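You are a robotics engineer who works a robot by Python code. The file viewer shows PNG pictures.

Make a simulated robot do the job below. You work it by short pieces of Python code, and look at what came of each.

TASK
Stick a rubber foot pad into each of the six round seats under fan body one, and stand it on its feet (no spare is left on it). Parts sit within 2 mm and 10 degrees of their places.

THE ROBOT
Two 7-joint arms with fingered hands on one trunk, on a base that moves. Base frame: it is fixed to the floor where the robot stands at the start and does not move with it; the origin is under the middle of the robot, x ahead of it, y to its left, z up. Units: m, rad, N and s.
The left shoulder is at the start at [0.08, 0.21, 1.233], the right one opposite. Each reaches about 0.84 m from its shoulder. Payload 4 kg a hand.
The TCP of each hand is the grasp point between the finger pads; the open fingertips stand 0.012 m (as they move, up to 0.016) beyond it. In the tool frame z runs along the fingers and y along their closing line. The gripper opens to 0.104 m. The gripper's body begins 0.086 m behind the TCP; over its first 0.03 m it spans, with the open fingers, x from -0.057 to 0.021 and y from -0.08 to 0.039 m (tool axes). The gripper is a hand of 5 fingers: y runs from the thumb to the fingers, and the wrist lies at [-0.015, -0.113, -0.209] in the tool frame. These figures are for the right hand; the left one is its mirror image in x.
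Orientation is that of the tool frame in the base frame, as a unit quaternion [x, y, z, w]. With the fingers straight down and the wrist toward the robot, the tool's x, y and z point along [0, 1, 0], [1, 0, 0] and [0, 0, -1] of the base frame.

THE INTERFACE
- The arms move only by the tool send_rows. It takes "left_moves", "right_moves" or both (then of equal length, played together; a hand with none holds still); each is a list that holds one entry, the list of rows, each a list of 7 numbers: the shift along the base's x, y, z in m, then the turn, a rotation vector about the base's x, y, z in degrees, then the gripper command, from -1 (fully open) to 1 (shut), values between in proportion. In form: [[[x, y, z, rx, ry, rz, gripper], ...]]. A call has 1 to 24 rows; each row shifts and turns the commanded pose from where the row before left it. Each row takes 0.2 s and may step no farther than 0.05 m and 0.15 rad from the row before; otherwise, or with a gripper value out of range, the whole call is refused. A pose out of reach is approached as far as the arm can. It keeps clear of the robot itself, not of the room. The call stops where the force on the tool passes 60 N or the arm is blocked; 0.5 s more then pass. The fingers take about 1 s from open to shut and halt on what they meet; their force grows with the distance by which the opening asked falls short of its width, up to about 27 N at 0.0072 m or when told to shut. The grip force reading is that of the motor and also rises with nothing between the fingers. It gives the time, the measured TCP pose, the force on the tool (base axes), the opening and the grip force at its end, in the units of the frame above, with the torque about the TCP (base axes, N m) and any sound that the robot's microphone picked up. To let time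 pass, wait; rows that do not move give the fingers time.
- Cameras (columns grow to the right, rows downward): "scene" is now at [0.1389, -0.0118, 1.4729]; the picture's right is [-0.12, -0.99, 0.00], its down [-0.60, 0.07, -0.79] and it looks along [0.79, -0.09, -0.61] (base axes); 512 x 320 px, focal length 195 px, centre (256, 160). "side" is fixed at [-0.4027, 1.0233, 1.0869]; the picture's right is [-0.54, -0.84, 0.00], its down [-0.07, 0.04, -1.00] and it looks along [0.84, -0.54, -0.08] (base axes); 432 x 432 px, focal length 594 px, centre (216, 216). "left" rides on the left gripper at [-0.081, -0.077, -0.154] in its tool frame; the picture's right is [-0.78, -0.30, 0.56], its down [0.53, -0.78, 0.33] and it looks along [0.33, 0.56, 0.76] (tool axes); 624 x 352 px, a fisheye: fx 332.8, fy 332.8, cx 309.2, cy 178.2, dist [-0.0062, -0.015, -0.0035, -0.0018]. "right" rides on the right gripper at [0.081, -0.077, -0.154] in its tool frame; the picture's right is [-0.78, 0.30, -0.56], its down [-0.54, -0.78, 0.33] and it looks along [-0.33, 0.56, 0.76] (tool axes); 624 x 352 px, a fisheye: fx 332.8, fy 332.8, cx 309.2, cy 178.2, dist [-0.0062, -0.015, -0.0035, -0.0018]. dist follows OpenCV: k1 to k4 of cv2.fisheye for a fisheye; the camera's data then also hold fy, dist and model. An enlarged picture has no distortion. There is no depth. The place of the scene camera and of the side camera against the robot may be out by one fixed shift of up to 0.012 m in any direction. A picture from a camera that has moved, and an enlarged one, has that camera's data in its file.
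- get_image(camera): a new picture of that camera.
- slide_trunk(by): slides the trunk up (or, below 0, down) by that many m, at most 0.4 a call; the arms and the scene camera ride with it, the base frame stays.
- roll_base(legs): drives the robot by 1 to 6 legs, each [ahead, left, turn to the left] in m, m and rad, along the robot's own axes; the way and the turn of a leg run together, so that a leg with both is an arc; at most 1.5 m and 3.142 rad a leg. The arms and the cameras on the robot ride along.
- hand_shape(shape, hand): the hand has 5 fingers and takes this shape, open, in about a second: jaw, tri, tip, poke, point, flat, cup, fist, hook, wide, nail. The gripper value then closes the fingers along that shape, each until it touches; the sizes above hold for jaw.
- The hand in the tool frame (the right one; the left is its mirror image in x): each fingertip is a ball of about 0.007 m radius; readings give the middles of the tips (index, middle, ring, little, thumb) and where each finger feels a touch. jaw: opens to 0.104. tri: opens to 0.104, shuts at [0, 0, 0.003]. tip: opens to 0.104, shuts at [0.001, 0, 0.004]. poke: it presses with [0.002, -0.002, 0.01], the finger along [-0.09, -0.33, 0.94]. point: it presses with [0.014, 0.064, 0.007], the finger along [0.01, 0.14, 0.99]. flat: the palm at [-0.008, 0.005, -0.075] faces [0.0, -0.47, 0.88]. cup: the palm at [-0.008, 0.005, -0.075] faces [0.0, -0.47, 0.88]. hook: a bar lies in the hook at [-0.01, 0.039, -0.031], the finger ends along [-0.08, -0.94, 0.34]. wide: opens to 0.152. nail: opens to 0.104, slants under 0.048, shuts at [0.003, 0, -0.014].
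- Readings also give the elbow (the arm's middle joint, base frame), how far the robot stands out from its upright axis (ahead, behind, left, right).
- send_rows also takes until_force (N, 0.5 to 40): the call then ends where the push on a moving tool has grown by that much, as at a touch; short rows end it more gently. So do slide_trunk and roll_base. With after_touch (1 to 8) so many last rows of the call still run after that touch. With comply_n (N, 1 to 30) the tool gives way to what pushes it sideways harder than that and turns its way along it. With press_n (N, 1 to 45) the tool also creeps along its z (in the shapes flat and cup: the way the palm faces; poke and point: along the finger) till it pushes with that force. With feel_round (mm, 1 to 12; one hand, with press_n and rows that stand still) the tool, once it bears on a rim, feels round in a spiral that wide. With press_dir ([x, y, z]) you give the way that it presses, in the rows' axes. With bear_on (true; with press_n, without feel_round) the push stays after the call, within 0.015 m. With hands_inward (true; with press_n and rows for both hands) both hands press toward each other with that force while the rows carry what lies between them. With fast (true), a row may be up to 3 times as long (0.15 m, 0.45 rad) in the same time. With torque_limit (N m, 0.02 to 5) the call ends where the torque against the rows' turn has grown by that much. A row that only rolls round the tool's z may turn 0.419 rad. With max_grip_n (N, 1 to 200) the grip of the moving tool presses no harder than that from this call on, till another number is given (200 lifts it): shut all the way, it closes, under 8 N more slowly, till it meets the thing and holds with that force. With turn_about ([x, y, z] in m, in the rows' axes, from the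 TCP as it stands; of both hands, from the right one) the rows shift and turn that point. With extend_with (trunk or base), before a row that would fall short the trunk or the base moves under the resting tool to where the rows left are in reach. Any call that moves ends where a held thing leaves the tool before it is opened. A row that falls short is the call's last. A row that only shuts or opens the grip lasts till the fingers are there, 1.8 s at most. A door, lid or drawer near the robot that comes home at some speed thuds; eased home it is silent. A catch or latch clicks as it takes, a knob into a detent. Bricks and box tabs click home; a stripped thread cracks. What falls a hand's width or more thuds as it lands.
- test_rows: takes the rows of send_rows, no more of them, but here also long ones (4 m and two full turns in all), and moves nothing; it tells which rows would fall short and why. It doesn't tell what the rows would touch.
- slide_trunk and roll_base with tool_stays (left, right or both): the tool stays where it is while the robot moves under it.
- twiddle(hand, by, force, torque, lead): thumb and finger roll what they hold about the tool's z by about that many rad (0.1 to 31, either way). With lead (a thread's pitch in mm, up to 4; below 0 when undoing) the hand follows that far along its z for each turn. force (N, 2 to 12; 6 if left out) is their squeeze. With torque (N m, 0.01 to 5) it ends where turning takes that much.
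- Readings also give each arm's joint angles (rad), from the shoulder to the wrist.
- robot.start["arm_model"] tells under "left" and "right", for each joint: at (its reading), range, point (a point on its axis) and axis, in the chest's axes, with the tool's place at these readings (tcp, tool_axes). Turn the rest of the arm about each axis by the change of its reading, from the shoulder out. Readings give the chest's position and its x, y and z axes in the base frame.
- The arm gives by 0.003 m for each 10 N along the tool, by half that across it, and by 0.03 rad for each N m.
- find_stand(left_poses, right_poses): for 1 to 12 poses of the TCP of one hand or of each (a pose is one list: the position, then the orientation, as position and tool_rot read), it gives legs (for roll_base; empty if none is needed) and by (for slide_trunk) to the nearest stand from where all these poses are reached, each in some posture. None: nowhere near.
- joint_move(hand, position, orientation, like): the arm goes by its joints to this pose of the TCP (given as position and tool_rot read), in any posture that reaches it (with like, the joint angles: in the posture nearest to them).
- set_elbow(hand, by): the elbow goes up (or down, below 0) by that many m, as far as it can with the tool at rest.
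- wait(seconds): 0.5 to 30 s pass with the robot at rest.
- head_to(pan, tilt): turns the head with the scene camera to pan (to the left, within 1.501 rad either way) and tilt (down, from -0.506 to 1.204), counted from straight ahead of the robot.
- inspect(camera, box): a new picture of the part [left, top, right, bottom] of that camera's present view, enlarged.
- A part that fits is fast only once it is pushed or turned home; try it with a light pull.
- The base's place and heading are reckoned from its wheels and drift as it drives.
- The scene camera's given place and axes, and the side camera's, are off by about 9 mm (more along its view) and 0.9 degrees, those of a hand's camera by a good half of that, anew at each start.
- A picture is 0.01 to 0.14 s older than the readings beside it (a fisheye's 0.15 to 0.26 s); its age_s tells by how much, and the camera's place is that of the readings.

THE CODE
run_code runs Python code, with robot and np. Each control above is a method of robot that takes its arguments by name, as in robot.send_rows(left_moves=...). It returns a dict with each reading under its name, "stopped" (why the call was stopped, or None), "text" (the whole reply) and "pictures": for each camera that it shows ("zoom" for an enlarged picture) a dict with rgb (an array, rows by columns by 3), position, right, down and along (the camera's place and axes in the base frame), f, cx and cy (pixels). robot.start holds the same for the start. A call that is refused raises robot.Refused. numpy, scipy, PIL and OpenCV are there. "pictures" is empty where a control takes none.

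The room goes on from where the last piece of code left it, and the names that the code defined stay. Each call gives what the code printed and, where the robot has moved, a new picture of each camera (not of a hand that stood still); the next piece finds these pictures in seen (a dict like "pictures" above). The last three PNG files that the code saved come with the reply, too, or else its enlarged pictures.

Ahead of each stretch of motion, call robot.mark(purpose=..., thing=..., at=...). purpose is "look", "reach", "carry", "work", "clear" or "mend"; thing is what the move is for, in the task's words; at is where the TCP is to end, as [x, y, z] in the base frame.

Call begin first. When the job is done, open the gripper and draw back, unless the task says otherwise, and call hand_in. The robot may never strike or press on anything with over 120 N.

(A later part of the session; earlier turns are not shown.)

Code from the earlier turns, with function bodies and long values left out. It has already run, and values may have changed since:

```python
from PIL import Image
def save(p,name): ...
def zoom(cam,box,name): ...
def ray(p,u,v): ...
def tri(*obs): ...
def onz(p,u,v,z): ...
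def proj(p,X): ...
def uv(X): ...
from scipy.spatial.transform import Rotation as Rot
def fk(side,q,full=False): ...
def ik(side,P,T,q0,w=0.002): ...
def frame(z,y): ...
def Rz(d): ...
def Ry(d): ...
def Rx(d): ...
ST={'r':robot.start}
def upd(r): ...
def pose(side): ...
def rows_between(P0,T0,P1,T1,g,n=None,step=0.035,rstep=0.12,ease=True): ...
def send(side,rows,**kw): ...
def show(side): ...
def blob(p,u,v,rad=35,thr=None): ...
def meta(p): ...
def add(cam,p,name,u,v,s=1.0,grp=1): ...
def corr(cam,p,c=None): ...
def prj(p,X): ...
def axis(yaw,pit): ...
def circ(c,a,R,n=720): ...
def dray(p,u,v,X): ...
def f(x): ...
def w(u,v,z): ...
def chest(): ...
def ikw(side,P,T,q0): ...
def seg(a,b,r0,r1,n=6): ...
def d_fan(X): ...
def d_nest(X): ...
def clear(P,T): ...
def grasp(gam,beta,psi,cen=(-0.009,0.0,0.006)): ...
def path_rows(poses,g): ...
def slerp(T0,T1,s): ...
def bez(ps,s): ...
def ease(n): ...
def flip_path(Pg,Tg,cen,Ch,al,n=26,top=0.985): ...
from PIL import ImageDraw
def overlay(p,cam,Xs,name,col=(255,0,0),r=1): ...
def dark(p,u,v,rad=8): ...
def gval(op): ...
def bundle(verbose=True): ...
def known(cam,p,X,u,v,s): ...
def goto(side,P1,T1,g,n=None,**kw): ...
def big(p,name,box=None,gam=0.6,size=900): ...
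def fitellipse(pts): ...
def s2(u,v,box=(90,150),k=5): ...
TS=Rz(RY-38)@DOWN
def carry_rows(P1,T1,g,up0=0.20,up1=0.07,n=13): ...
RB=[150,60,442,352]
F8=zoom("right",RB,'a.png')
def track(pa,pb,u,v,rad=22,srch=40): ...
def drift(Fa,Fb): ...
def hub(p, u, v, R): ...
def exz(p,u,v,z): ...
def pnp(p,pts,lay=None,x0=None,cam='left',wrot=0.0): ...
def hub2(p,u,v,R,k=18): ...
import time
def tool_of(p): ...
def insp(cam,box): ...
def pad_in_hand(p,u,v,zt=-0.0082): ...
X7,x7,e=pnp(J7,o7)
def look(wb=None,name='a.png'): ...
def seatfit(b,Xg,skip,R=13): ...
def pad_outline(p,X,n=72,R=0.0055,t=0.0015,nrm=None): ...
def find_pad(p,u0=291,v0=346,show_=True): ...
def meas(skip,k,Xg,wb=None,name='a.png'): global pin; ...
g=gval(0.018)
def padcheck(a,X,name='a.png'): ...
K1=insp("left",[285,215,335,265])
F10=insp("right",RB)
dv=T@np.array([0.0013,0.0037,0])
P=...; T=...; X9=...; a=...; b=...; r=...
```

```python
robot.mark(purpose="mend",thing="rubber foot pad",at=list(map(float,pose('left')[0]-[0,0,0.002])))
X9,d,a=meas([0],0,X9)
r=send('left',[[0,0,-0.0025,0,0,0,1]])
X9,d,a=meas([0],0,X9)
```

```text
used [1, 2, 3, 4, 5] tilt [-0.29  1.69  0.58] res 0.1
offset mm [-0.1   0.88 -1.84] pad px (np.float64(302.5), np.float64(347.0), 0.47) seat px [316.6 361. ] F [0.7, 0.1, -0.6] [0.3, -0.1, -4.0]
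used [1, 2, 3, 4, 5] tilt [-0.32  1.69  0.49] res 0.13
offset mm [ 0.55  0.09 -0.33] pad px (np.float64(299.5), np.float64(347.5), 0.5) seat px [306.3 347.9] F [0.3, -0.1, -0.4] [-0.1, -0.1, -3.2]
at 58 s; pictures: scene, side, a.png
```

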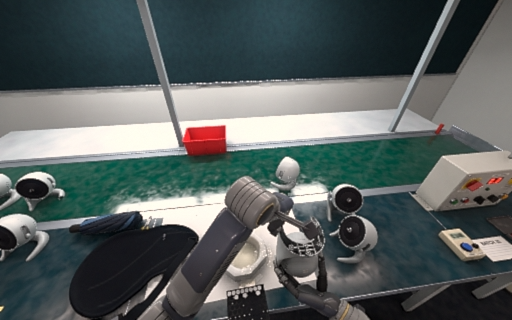

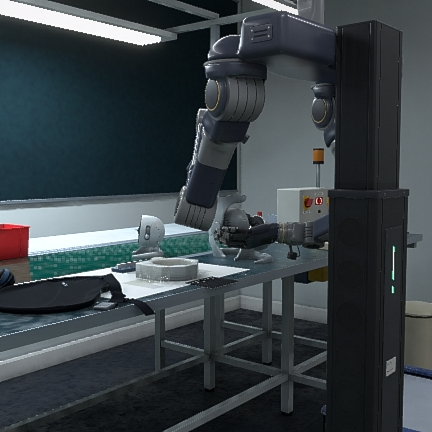

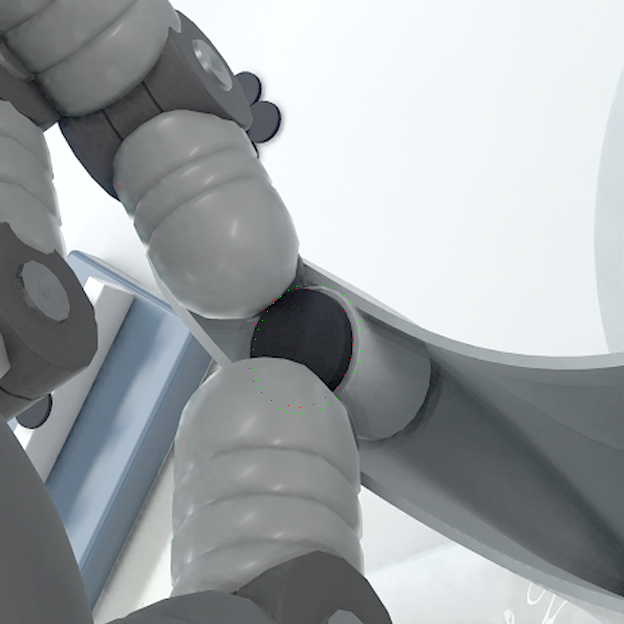

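```python
g=gval(0.014)
r=send('left',[[0,0,0,0,0,0,gval(0.009)],[0,0,0,0,0,0,g],[0,0,0.003,0,0,0,g],[0,0,0.0025,0,0,0,g]])
a,b=look();X9=seatfit(b,X9,[0]);P,T=tool_of(a);st=T.T@(X9[0]-P);print(st)
Y=padcheck(a,X9[0])
K1=insp("left",[285,215,335,265]);big(K1,'b.png',size=624,gam=0.5)
```

```text
used [1, 2, 3, 4, 5] tilt [-0.43  1.63  0.44] res 0.12
[-0.0025 -0.0061 -0.0004]
pad-seat mm [0.56 0.45 0.75] 0.45
at 60 s; pictures: scene, left, side, a.png, b.png
```

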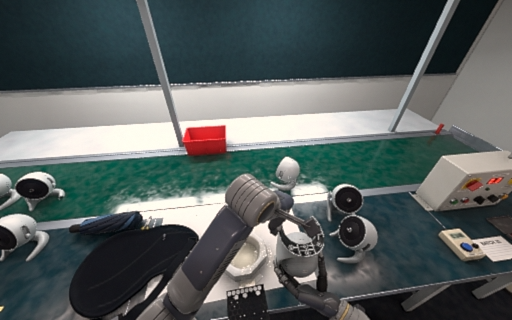

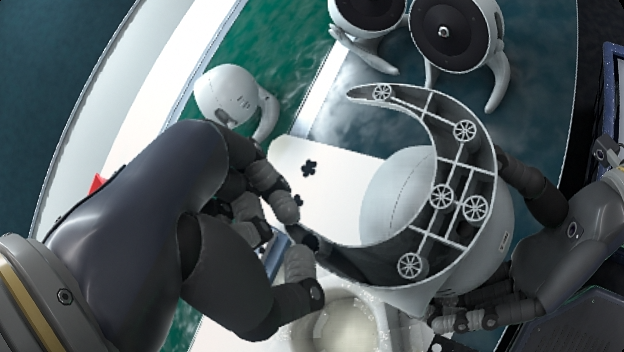

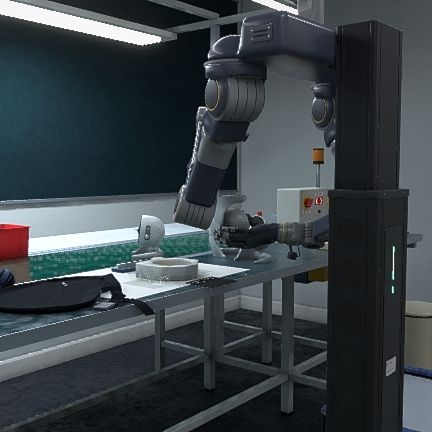

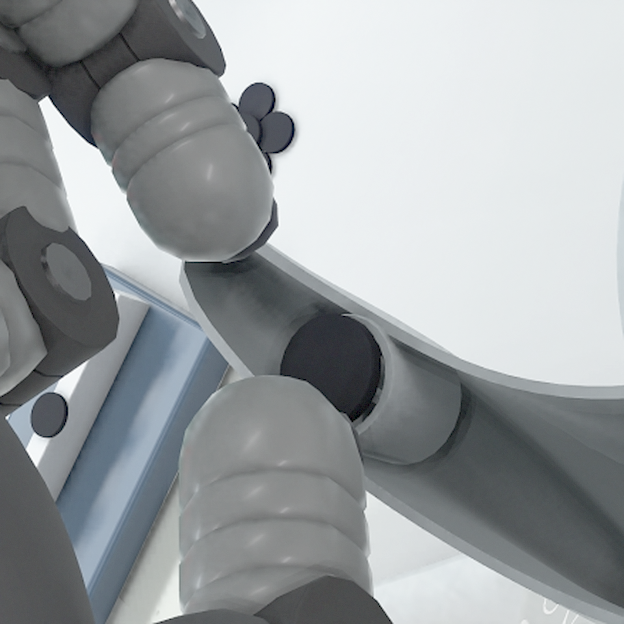

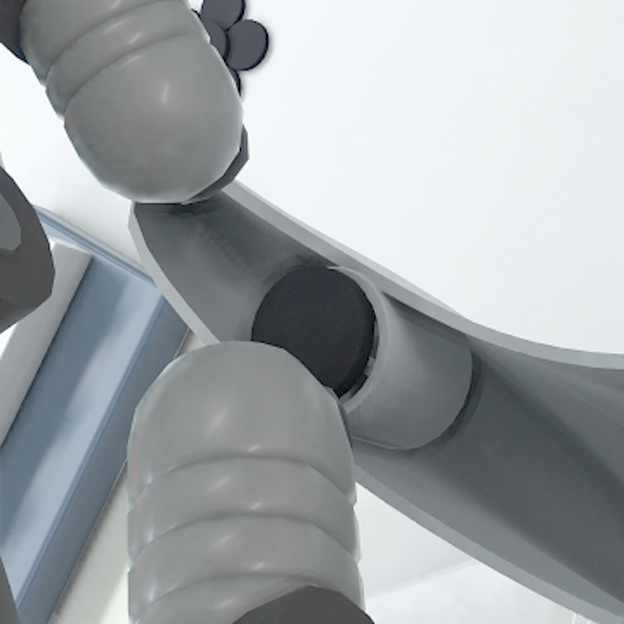

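```python
robot.mark(purpose="work",thing="rubber foot pad",at=list(map(float,pose('left')[0]-[0,0,0.006])))
dv=T@np.array([st[0]+0.0027,st[1]-0.0008,0])
r=send('left',[[float(dv[0]),float(dv[1]),0,0,0,0,1]],max_grip_n=8)
r=send('left',[[0,0,0,0,0,0,1]]*10,press_n=16,bear_on=True)
def rep():
    r=ST['r'];print(r['clock'],r['left_wrist_force'],r.get('left_mean force'),r['right_wrist_force'],r['right_ft_torque'],r['left_fingertips'][0],r['left_fingertips'][4],[ (k,r[k]) for k in r if k not in robot.start and 'force' not in k and 'touch' not in k])
rep()
a,b=look();X9=seatfit(b,X9,[0]);P,T=tool_of(a);print(T.T@(X9[0]-P),prj(corr('left',a),X9[0]),X9[0])
F10=insp("right",RB);drift(F8,F10)
```

```text
62.8 [3.7, 1.9, 10.1] [2.99, 1.77, 7.5] [-4.0, -1.7, -13.4] [-0.53, -0.05, 0.2] [-0.0043, 0.004, -0.0152] [-0.0021, -0.0067, -0.016] [('left_still pressing with', 16), ("left joints allow a turn about the tool's z of", [2.793, -2.967])]
used [1, 4, 5] tilt [ 7.61  5.16 -2.98] res 0.0
[-0.0056 -0.0003 -0.0315] [148.0464 236.1531] [1.0561 0.1236 1.0134]
drift [(-3.13, -4.73, 0.99), (-0.61, -3.38, 0.93), (-23.75, -36.15, 0.88), (-40.0, 35.0, 0.66)] [[0.0074, 0.0609, 0.001], [-0.0087, 0.0583, 0.0038], [-0.0254, 0.061, -0.0037], None, [0.0012, -0.0493, -0.0006]] 0.1008
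at 63 s; pictures: scene, right, left, side, a.png
```

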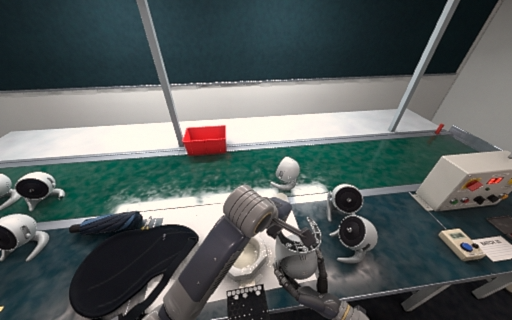

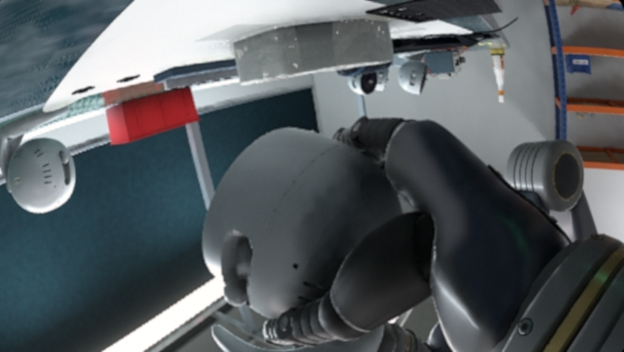

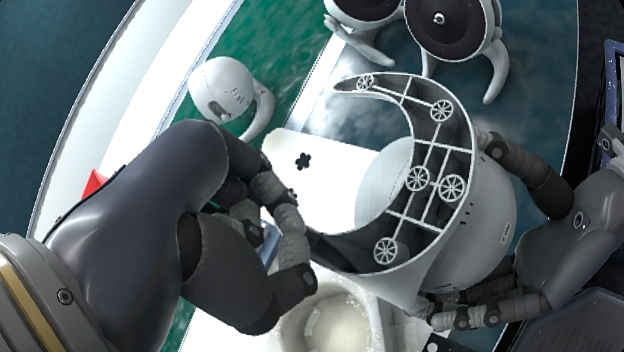

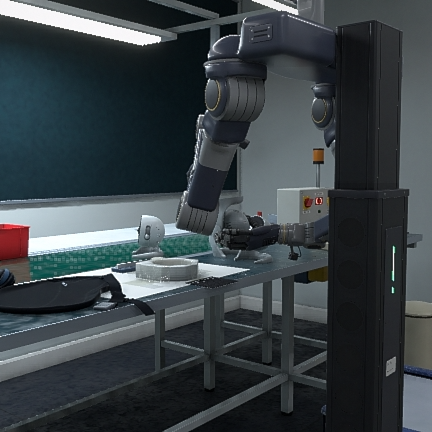

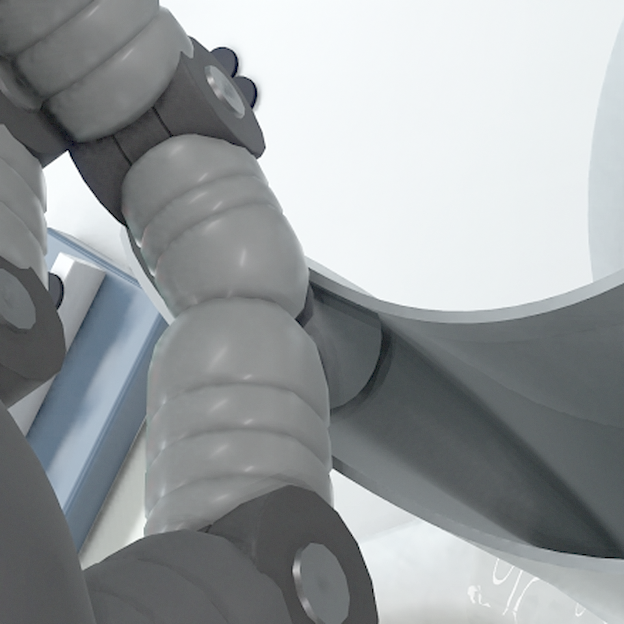

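```python
robot.mark(purpose="mend",thing="rubber foot pad",at=list(map(float,pose('left')[0]+[0,0,0.018])))
g=gval(0.018)
r=send('left',[[0,0,0.005,0,0,0,1],[0,0,0.007,0,0,0,1],[0,0,0.005,0,0,0,g],[0,0,0,0,0,0,g]])
rep()
a,b=look();save(b,'b.png')
F10=zoom("right",RB,'c.png');drift(F8,F10)
```

```text
64.0 [0.3, -0.1, -0.1] None [0.3, -0.1, -3.7] [-0.01, -0.01, 0.02] [-0.0035, 0.0163, -0.0144] [-0.0036, -0.0168, -0.015] [("left joints allow a turn about the tool's z of", [2.618, -2.793])]
drift [(-2.36, -5.38, 0.99), (-1.12, -4.12, 0.97), (-31.74, -40.0, 0.74), (-40.0, 33.36, 0.65)] [[0.0063, 0.0608, 0.0005], [-0.0108, 0.0566, 0.0041], [-0.0251, 0.0613, -0.0044], None, [0.0017, -0.0483, -0.0009]] 0.1008
at 64 s; pictures: scene, right, left, side, a.png, b.png, c.png
```

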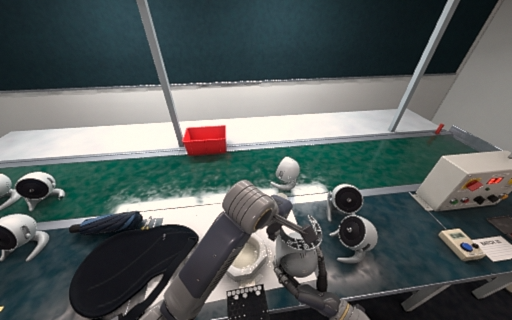

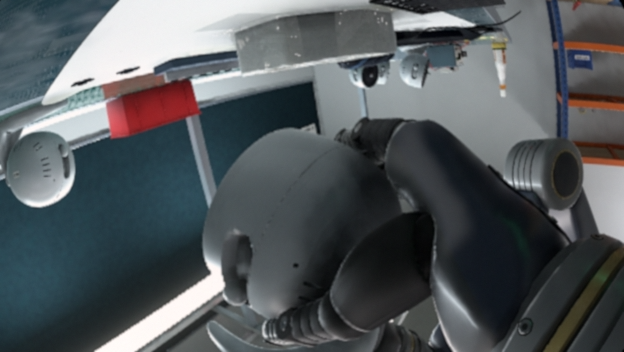

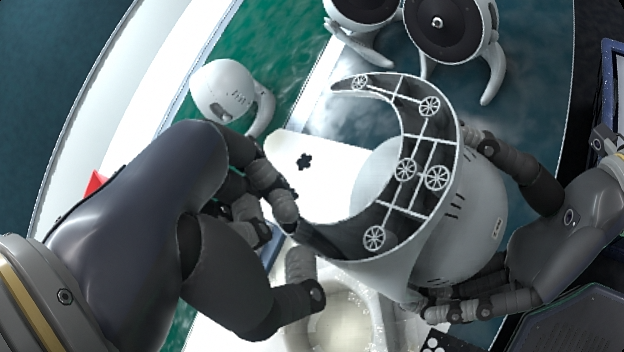

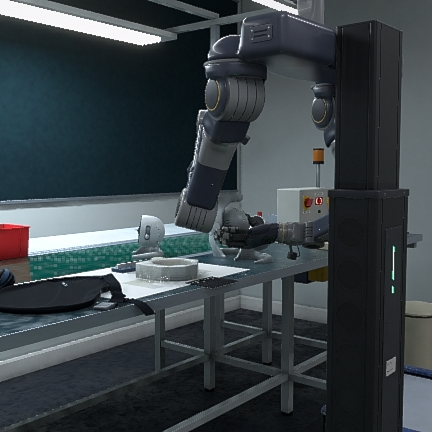

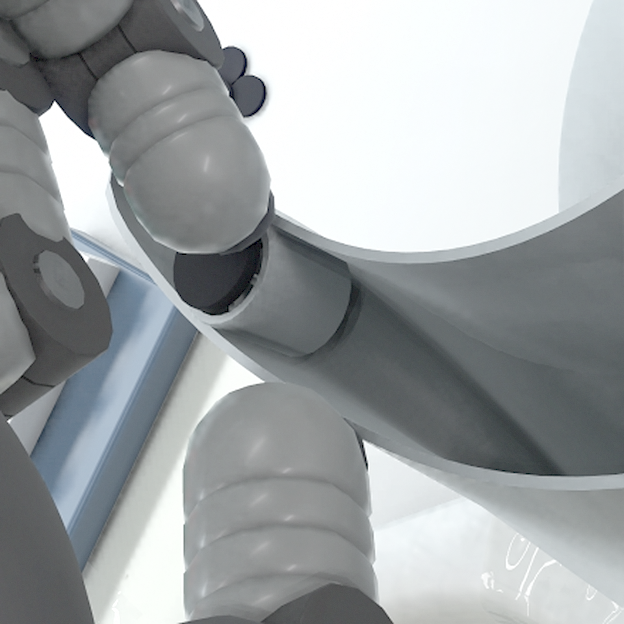

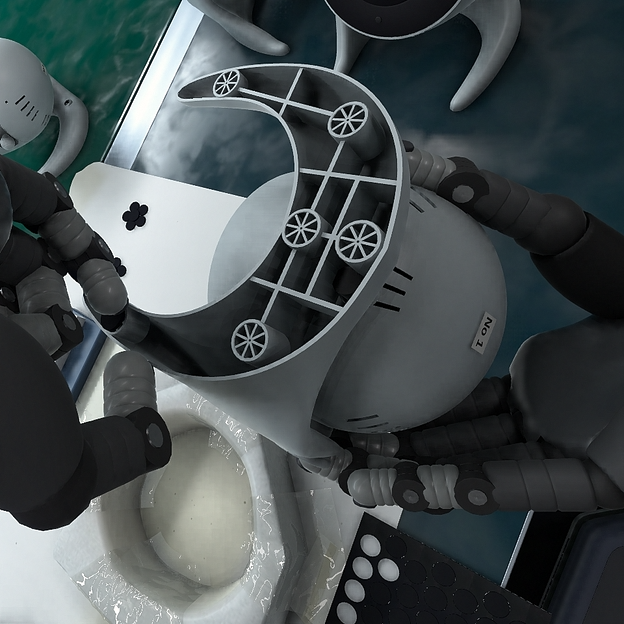

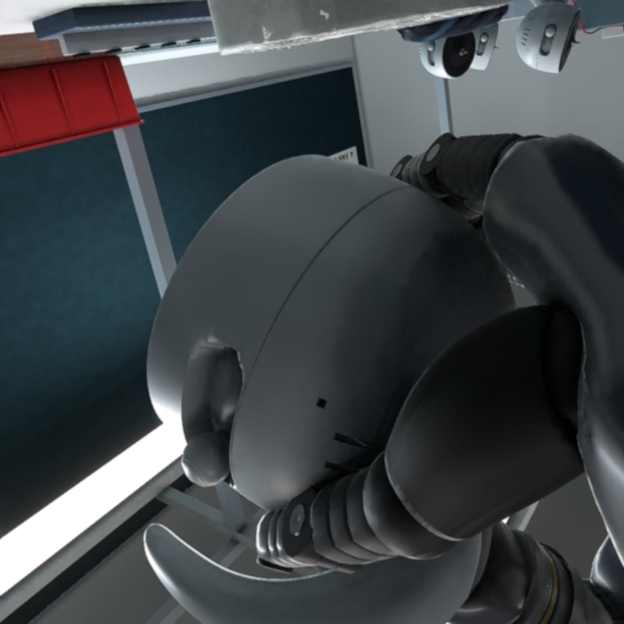

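```python
o={i:hub2(b,*q,12,6) for i,q in {1:(248,341),2:(301,228),3:(357,241),4:(348,120),5:(227,82)}.items()};print(o)
X9,x,e=pnp(b,o,x0=np.r_[0.02,0.005,0,-0.07,0.22,0]);print(x[:3],np.degrees(x[3:]),e.round(1));print(X9)
def normal(X):
    n=np.linalg.svd(X-X.mean(0))[2][2];return n*np.sign(n[2])
n9=normal(X9);print(n9,np.degrees(np.arccos(n9[2])))
P,T=tool_of(a);print(T.T@(X9[0]-P))
# hinge axis from the two poses of the seats
def rigid(A,B):
    ca,cb=A.mean(0),B.mean(0);R=Rot.align_vectors(B-cb,A-ca)[0];return R,cb-R.apply(ca)
R_,t_=rigid(X7,X9);ax=R_.as_rotvec();ang=np.linalg.norm(ax);ax/=ang
c=np.linalg.lstsq(np.eye(3)-R_.as_matrix(),t_,rcond=1e-3)[0];c=c+ax*((X7.mean(0)-c)@ax);print(np.degrees(ang),ax,c,uv(c))
K1=insp("left",[270,195,320,245])
q=corr('left',K1);im=Image.fromarray(np.array(K1['rgb']).astype('uint8')).point(lambda v:int(255*(v/255)**.5));d_=ImageDraw.Draw(im)
for x_,y_ in pad_outline(K1,X9[0]+n9*0.00075,nrm=n9)[::2]:d_.point((x_,y_),fill=(255,0,0))
for x_,y_ in prj(q,circ(X9[0],n9,0.006,50)):d_.point((x_,y_),fill=(0,255,0))
im.save('a.png')
K2=insp("left",[395,150,455,200]);big(K2,'b.png',size=900,gam=0.8)
```

```text
{1: (249.13952636718753, 339.809716796875, np.float64(0.98)), 2: (300.6073852539063, 227.67288208007812, np.float64(0.99)), 3: (357.4362670898438, 240.93913574218752, np.float64(0.99)), 4: (347.18522949218743, 119.34295654296878, np.float64(0.99)), 5: (225.85149230957032, 82.47656860351562, np.float64(0.93))}
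[0.0179 0.0046 0.0001] [-2.7915  9.3766  0.9792] [ 0.  -0.  -0.1 -0.   0.   0.1 -0.  -0.   0.   0.  -0.   0.   0. ]
[[1.067  0.1301 0.9942]
 [1.0169 0.0988 1.004 ]
 [1.0282 0.0642 1.0039]
 [1.011  0.0584 1.007 ]
 [1.0403 0.0299 1.0036]
 [1.0992 0.0353 0.9937]]
[0.1624 0.0499 0.9855] 9.783200355555458
[ 0.0054  0.0107 -0.002 ]
10.109833315419165 [-0.3268  0.9448  0.0235] [1.0333 0.0688 0.9106] [ 1.004 -0.254  0.911]
at 64 s; pictures: a.png, b.png
```

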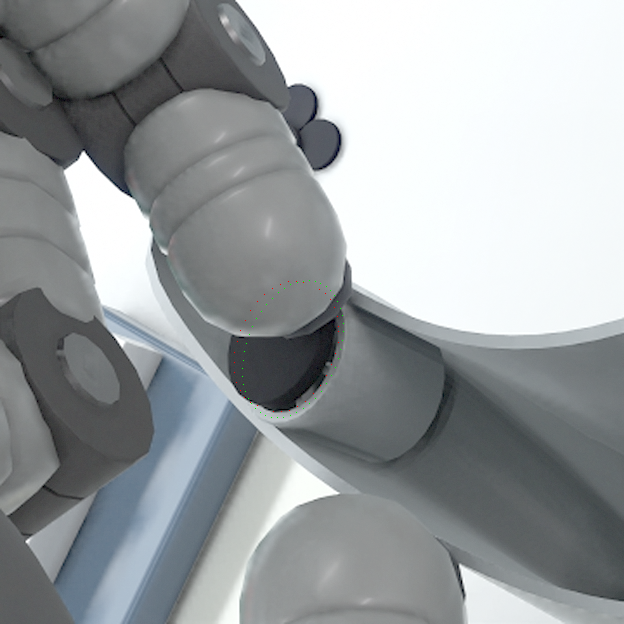

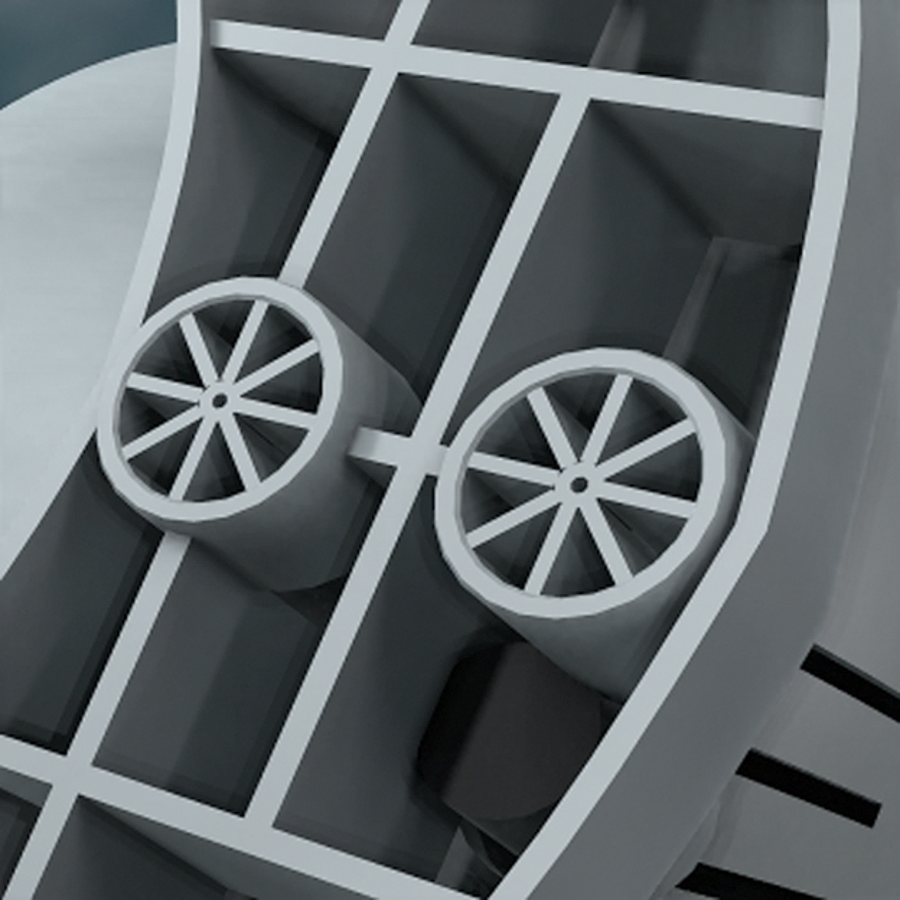

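```python
HAX=ax.copy();HPT=c.copy()
def tilt_to(n): 
    k=np.cross([0,0,1.],n);return Rot.from_rotvec(k/np.linalg.norm(k)*np.arccos(n[2])).as_matrix()
Tt=tilt_to(n9)@TS
P,T=tool_of(a)
PADP=X9[0]+[0.0004,0.0003,0]
Pg=PADP-Tt@np.array([-0.0029,-0.005,-0.0057])
g=gval(0.018)
ps=[(P,T),(P*.5+Pg*.5+[0,0,0.006],slerp(T,Tt,.5)),(Pg+n9*0.006,Tt),(Pg+n9*0.002,Tt)]
r=send('left',path_rows(ps,g))
a,b=look();X9=seatfit(b,X9,[0]);P,T=tool_of(a);print(T.T@(X9[0]-P),T.T@normal(X9))
```

```text
used [1, 2, 3, 4, 5] tilt [-2.74  9.74  0.88] res 0.12
[-0.0022 -0.0055 -0.0019] [-0.0004  0.0054 -1.    ]
at 65 s; pictures: scene, left, side, a.png
```

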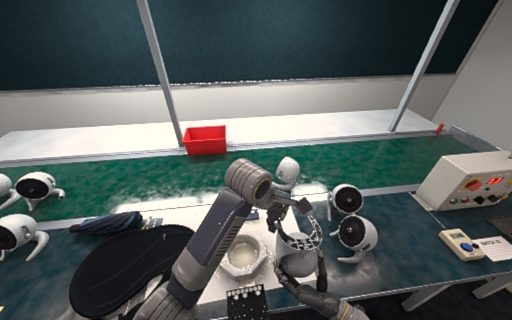

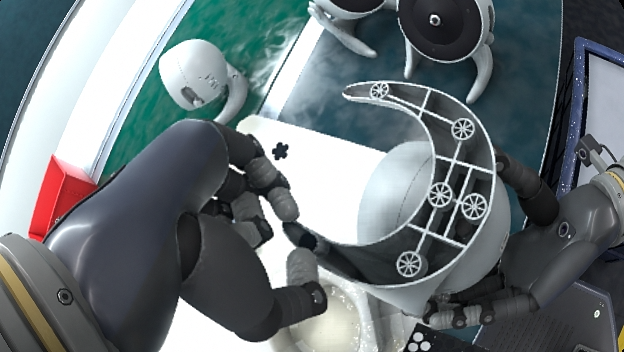

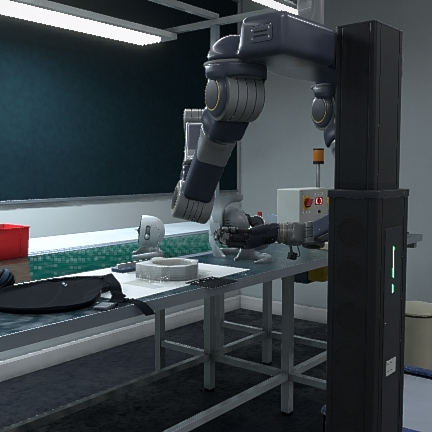

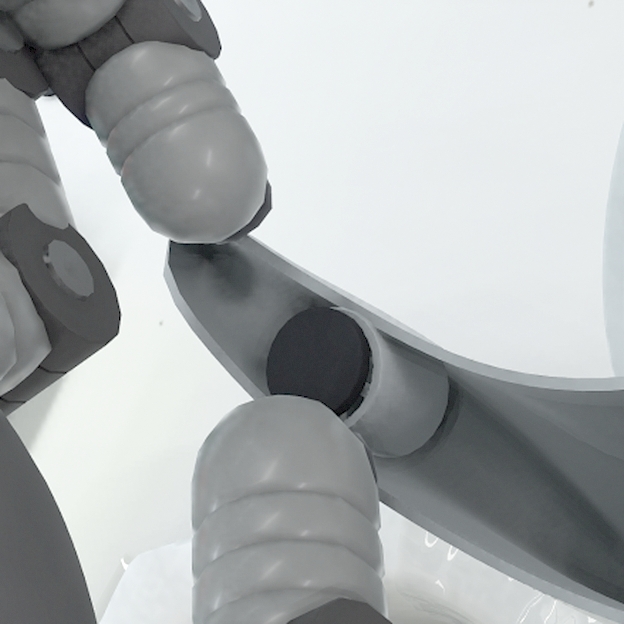

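```python
def padrel(a,X,k):
    n=normal(X);q=corr('left',a);u,v=prj(q,X[k]+n*0.0012);u,v,sc=find_pad(a,u,v)
    o,d=ray(q,u,v);Y=o+d*((X[k]+n*0.0012-o)@n)/(d@n);P,T=tool_of(a)
    print('pad-seat mm (tool xy)',(T.T@(Y-X[k])*1000).round(2)[:2],sc,'seat in tool',(T.T@(X[k]-P)*1000).round(1),'tilt',np.degrees(np.arccos(n[2])).round(2));return Y
padrel(a,X9,0)
dv=T@np.array([0.0007,-0.0002,0.0035])
r=send('left',[[*map(float,dv*.6),0,0,0,g],[*map(float,dv*.4),0,0,0,g]])
a,b=look();X9=seatfit(b,X9,[0]);padrel(a,X9,0)
```

```text
pad-seat mm (tool xy) [ 0.28 -0.07] 0.41 seat in tool [-2.2 -5.5 -1.9] tilt 10.12
used [1, 2, 3, 4, 5] tilt [-3.18  8.41  0.59] res 0.18
pad-seat mm (tool xy) [ 0.19 -0.03] 0.31 seat in tool [-4.9 -6.9 -6. ] tilt 8.99
at 66 s; pictures: scene, left, side, a.png
```

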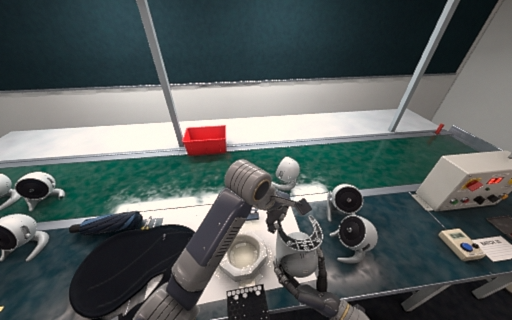

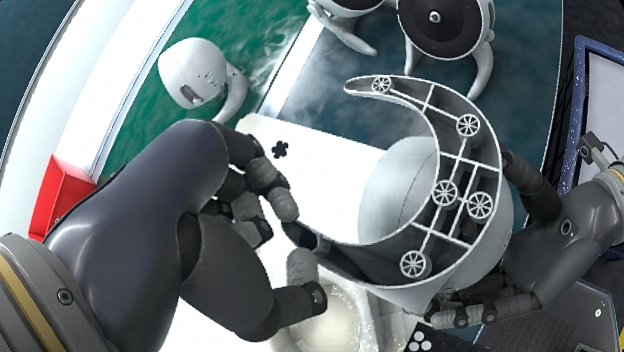

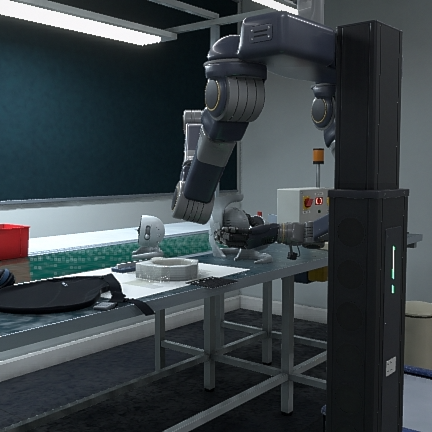

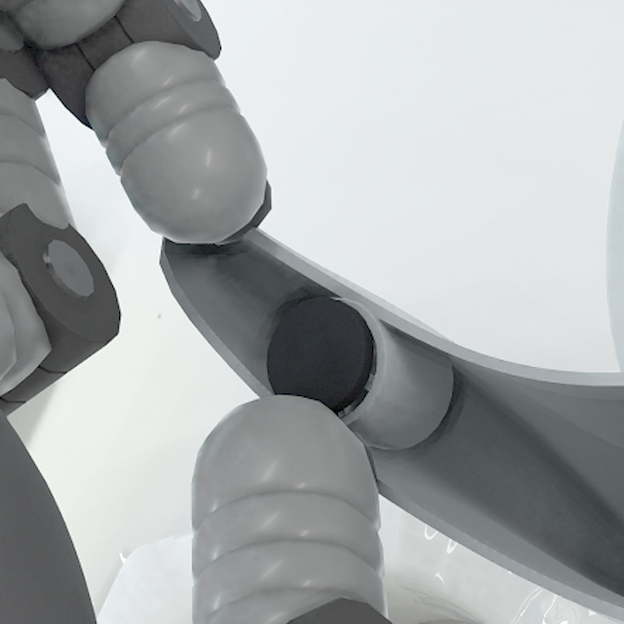

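```python
F11=zoom("right",RB,'b.png')
print(track(F10,F11,321,403),track(F10,F11,155,538),track(F10,F11,450,60),track(F10,F11,440,150))
rep();print(ST['r'].get('left_touch'))
time.sleep(1.0)
F12=insp("right",RB);print(track(F11,F12,321,403),track(F11,F12,155,538),track(F11,F12,450,60))
a,b=look();X9=seatfit(b,X9,[0]);padrel(a,X9,0)
```

```text
[-1.06  6.55  0.99] [4.26 8.6  0.94] [-0.19  0.64  0.99] [-3.26  3.06  0.98]
65.9 [-0.4, -0.4, 0.0] None [-1.3, 0.7, -4.2] [-0.09, 0.04, 0.0] [-0.0035, 0.0163, -0.0144] [-0.0036, -0.0168, -0.015] [("left joints allow a turn about the tool's z of", [2.094, -0.873])]
[[-0.0029, 0.0122, -0.0072], None, None, None, None]
[ 0.02 -0.01  1.  ] [-0.01  0.01  1.  ] [-0.  0.  1.]
used [1, 2, 3, 4, 5] tilt [-3.19  8.41  0.59] res 0.17
pad-seat mm (tool xy) [ 0.19 -0.03] 0.31 seat in tool [-4.9 -6.9 -6. ] tilt 8.99
at 66 s; pictures: b.png, a.png
```

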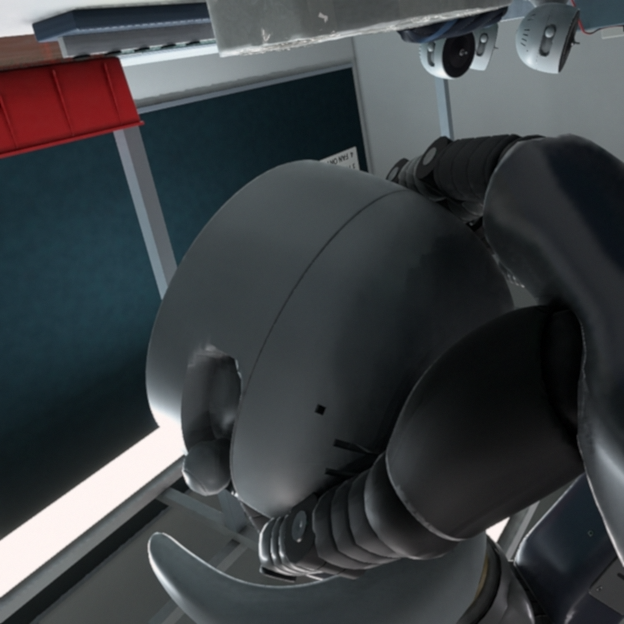

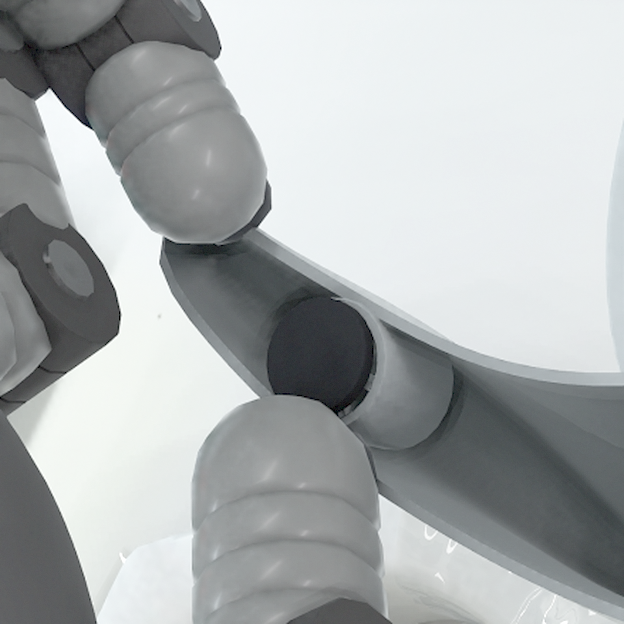

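```python
P,T=tool_of(a);dv=T@np.array([-0.0018,-0.0018,-0.0008])
r=send('left',[[*map(float,dv),0,0,0,g]])
a,b=look(name='b.png');X9=seatfit(b,X9,[0]);padrel(a,X9,0);print(r.get('left_touch'))
```

```text
used [1, 2, 3, 4, 5] tilt [-3.16  8.71  0.54] res 0.15
pad-seat mm (tool xy) [ 0.08 -0.08] 0.37 seat in tool [-2.7 -4.8 -6.4] tilt 9.27
None
at 67 s; pictures: scene, side, b.png
```

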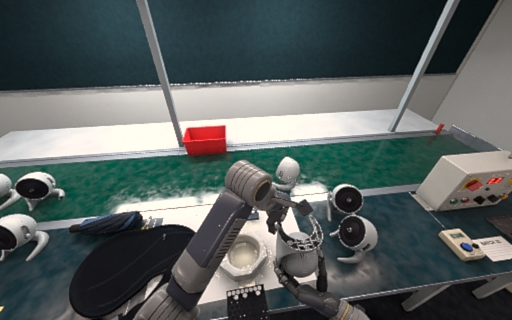

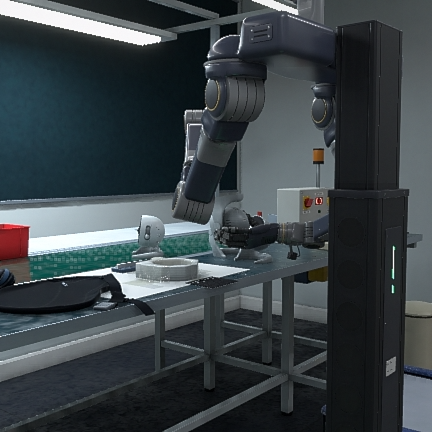

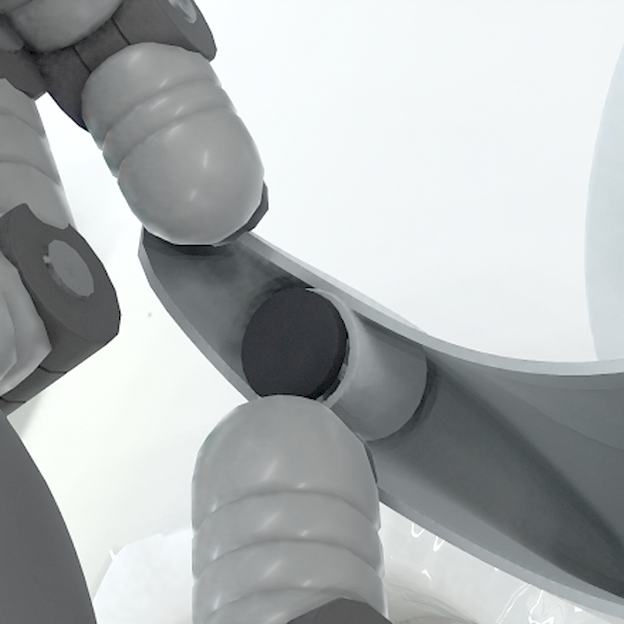

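```python
P,T=tool_of(a);dv=T@np.array([0,0,-0.0009])
r=send('left',[[*map(float,dv),0,0,0,g],[0,0,0,0,0,0,1]],max_grip_n=3)
print(r['left_opening'],r.get('left_touch'),r['left_grip_force'])
a,b=look(name='a.png');X9=seatfit(b,X9,[0]);padrel(a,X9,0)
```

```text
0.004 [[-0.006, 0.0027, -0.007], None, None, None, [-0.0043, -0.0083, -0.0082]] 3.3
used [1, 2, 3, 4, 5] tilt [-2.87  9.42  0.67] res 0.14
pad-seat mm (tool xy) [-0.38 -0.69] 0.5 seat in tool [-2.8 -3.2 -5.8] tilt 9.85
at 68 s; pictures: scene, left, side, a.png
```

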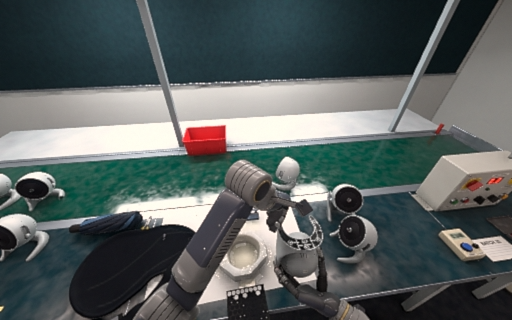

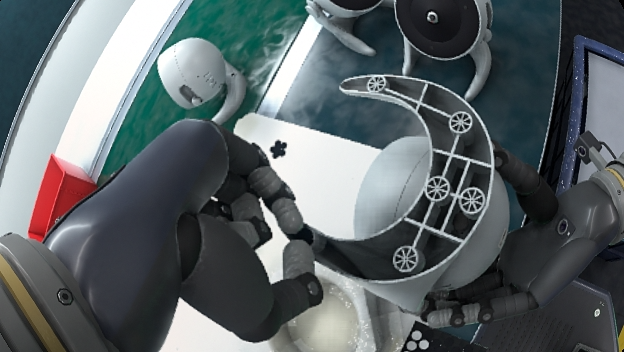

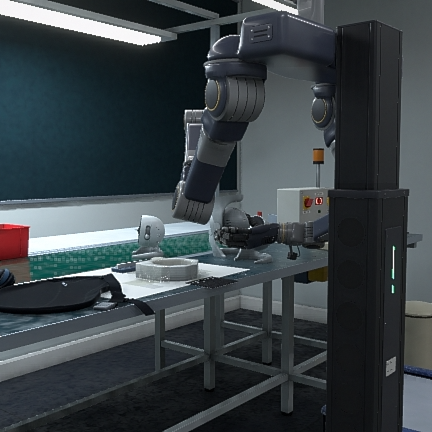

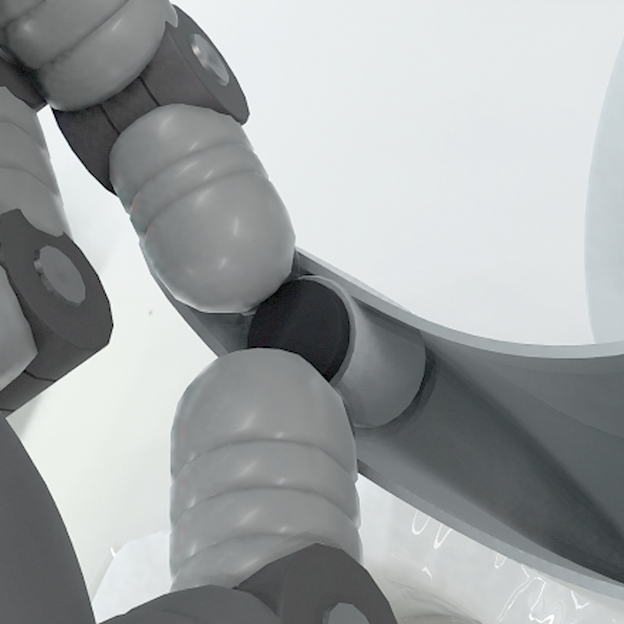

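```python
g=gval(0.014)
r=send('left',[[0,0,0,0,0,0,gval(0.009)],[0,0,0,0,0,0,g],[*map(float,n9*0.004),0,0,0,g]])
a,b=look(name='a.png');X9=seatfit(b,X9,[0]);padrel(a,X9,0)
K1=insp("left",[285,215,335,265]);big(K1,'b.png',size=624,gam=0.5)
```

```text
used [1, 2, 3, 4, 5] tilt [-2.78  9.37  0.7 ] res 0.11
pad-seat mm (tool xy) [-0.66 -1.77] 0.37 seat in tool [-2.5 -4.2 -1.6] tilt 9.77
at 70 s; pictures: scene, left, side, a.png, b.png
```

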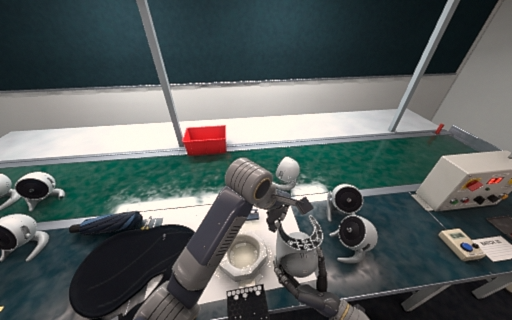

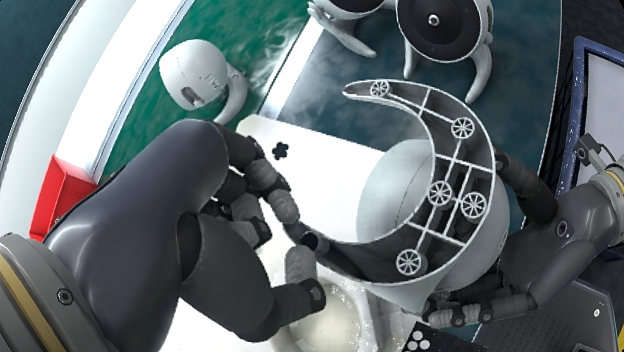

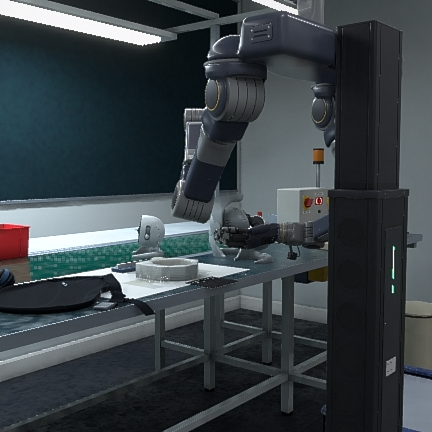

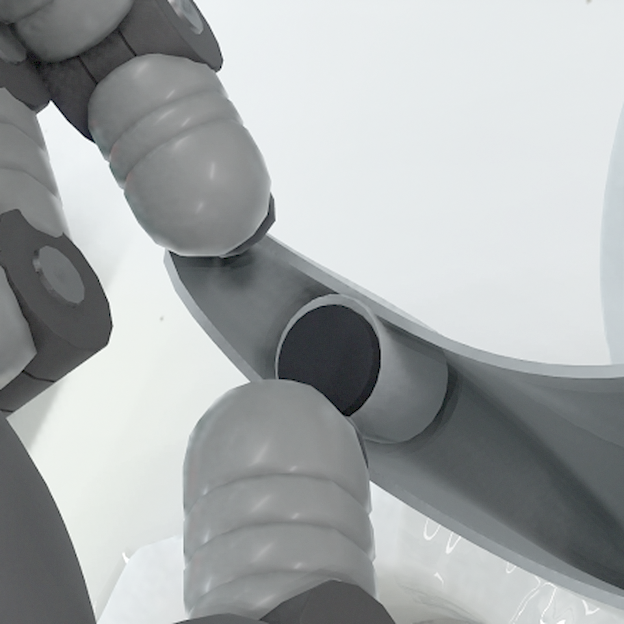

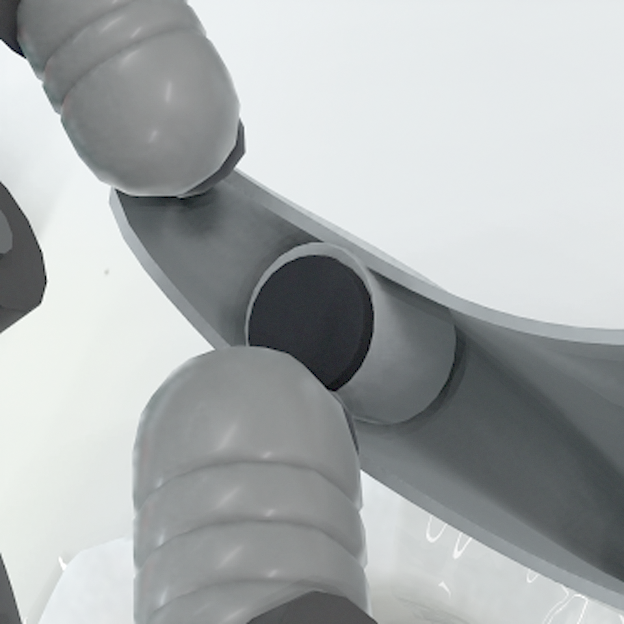

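```python
robot.mark(purpose="mend",thing="rubber foot pad",at=list(map(float,pose('left')[0]-n9*0.003)))
def tmove(*dvs,g=1,**kw):
    T=pose('left')[1];return send('left',[[*map(float,T@np.array(dv)*0.001),0,0,0,g] for dv in dvs],**kw)
r=tmove((0.2,1.5,2.5),(0.2,1.5,1.3),g=g)
a,b=look(name='a.png');X9=seatfit(b,X9,[0]);padrel(a,X9,0);print(r.get('left_touch'))
```

```text
used [1, 2, 3, 4, 5] tilt [-2.91  9.41  0.48] res 0.15
pad-seat mm (tool xy) [-0.61 -1.54] 0.4 seat in tool [-2.8 -6.4 -4.6] tilt 9.85
[None, None, None, None, [-0.0022, -0.0103, -0.0079]]
at 71 s; pictures: scene, left, side, a.png
```

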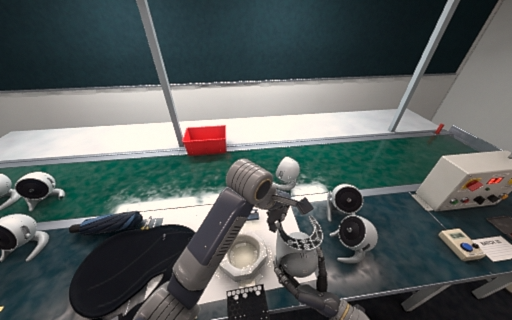

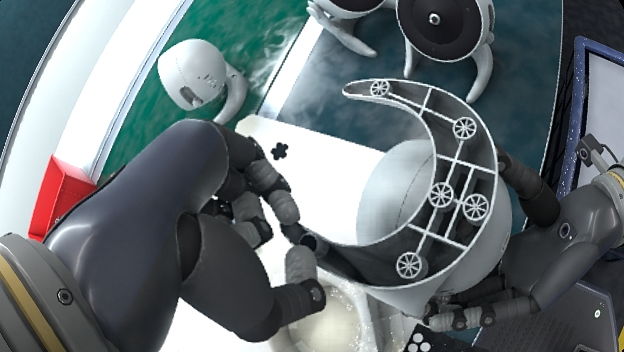

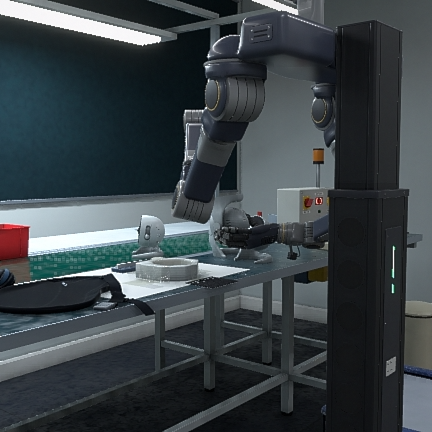

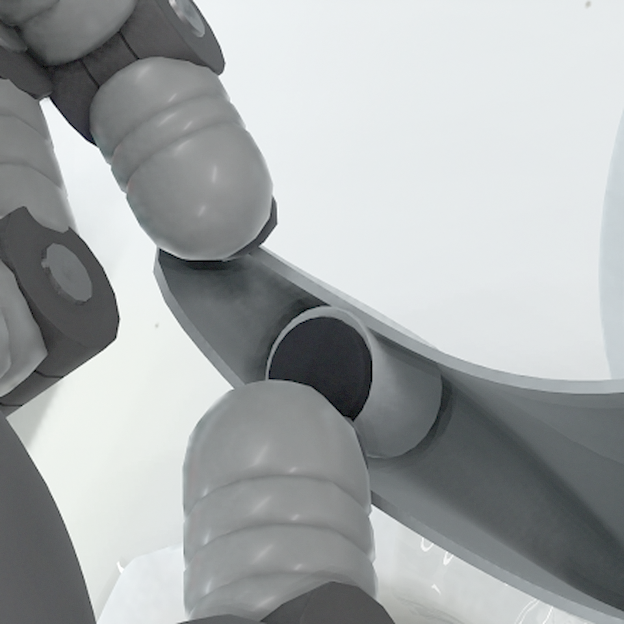

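```python
r=tmove((0.4,1.4,0.2),g=g)
a,b=look(name='a.png');X9=seatfit(b,X9,[0]);padrel(a,X9,0);print(r.get('left_touch'),r['left_wrist_force'])
```

```text
used [1, 2, 3, 4, 5] tilt [-2.91 10.06  0.25] res 0.11
pad-seat mm (tool xy) [-0.67 -1.57] 0.39 seat in tool [-2.6 -5.8 -4.7] tilt 10.47
[None, None, None, None, [-0.0006, -0.0088, -0.0084]] [0.8, 0.4, 1.1]
at 71 s; pictures: scene, side, a.png
```

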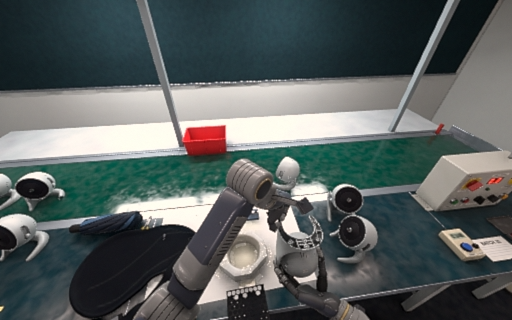

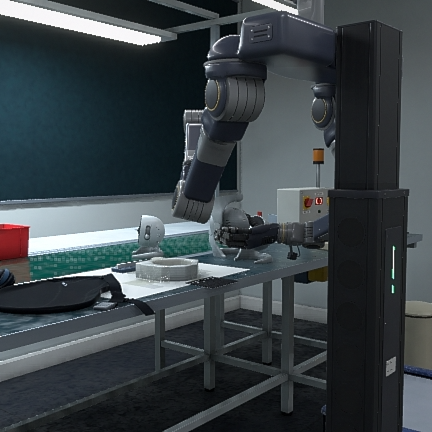

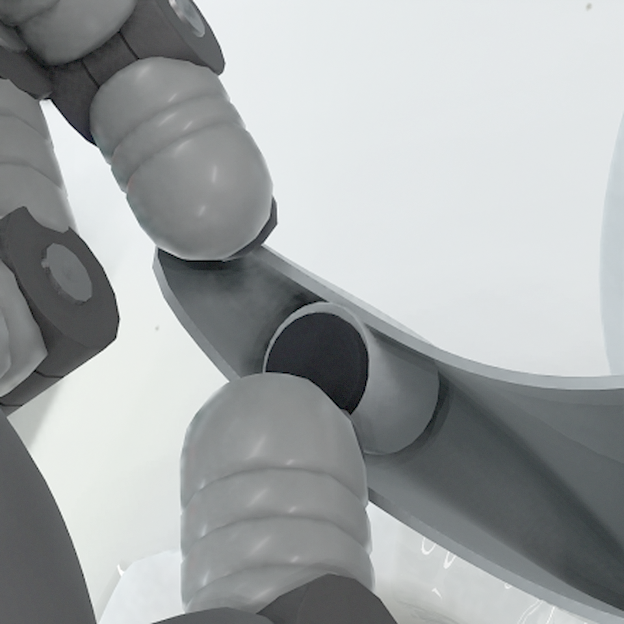

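```python
r=tmove((-0.5,-3.2,-0.3),(0,0,1.2),g=g)
a,b=look(name='b.png');X9=seatfit(b,X9,[0]);padrel(a,X9,0);print(r.get('left_touch'),r['left_wrist_force'])
```

```text
used [1, 2, 3, 4, 5] tilt [-2.88  9.52  0.46] res 0.12
pad-seat mm (tool xy) [-0.66 -1.58] 0.41 seat in tool [-2.9 -5.2 -4.9] tilt 9.94
[None, None, None, None, [-0.0013, -0.0089, -0.0073]] [0.6, -0.1, 2.0]
at 72 s; pictures: scene, side, b.png
```

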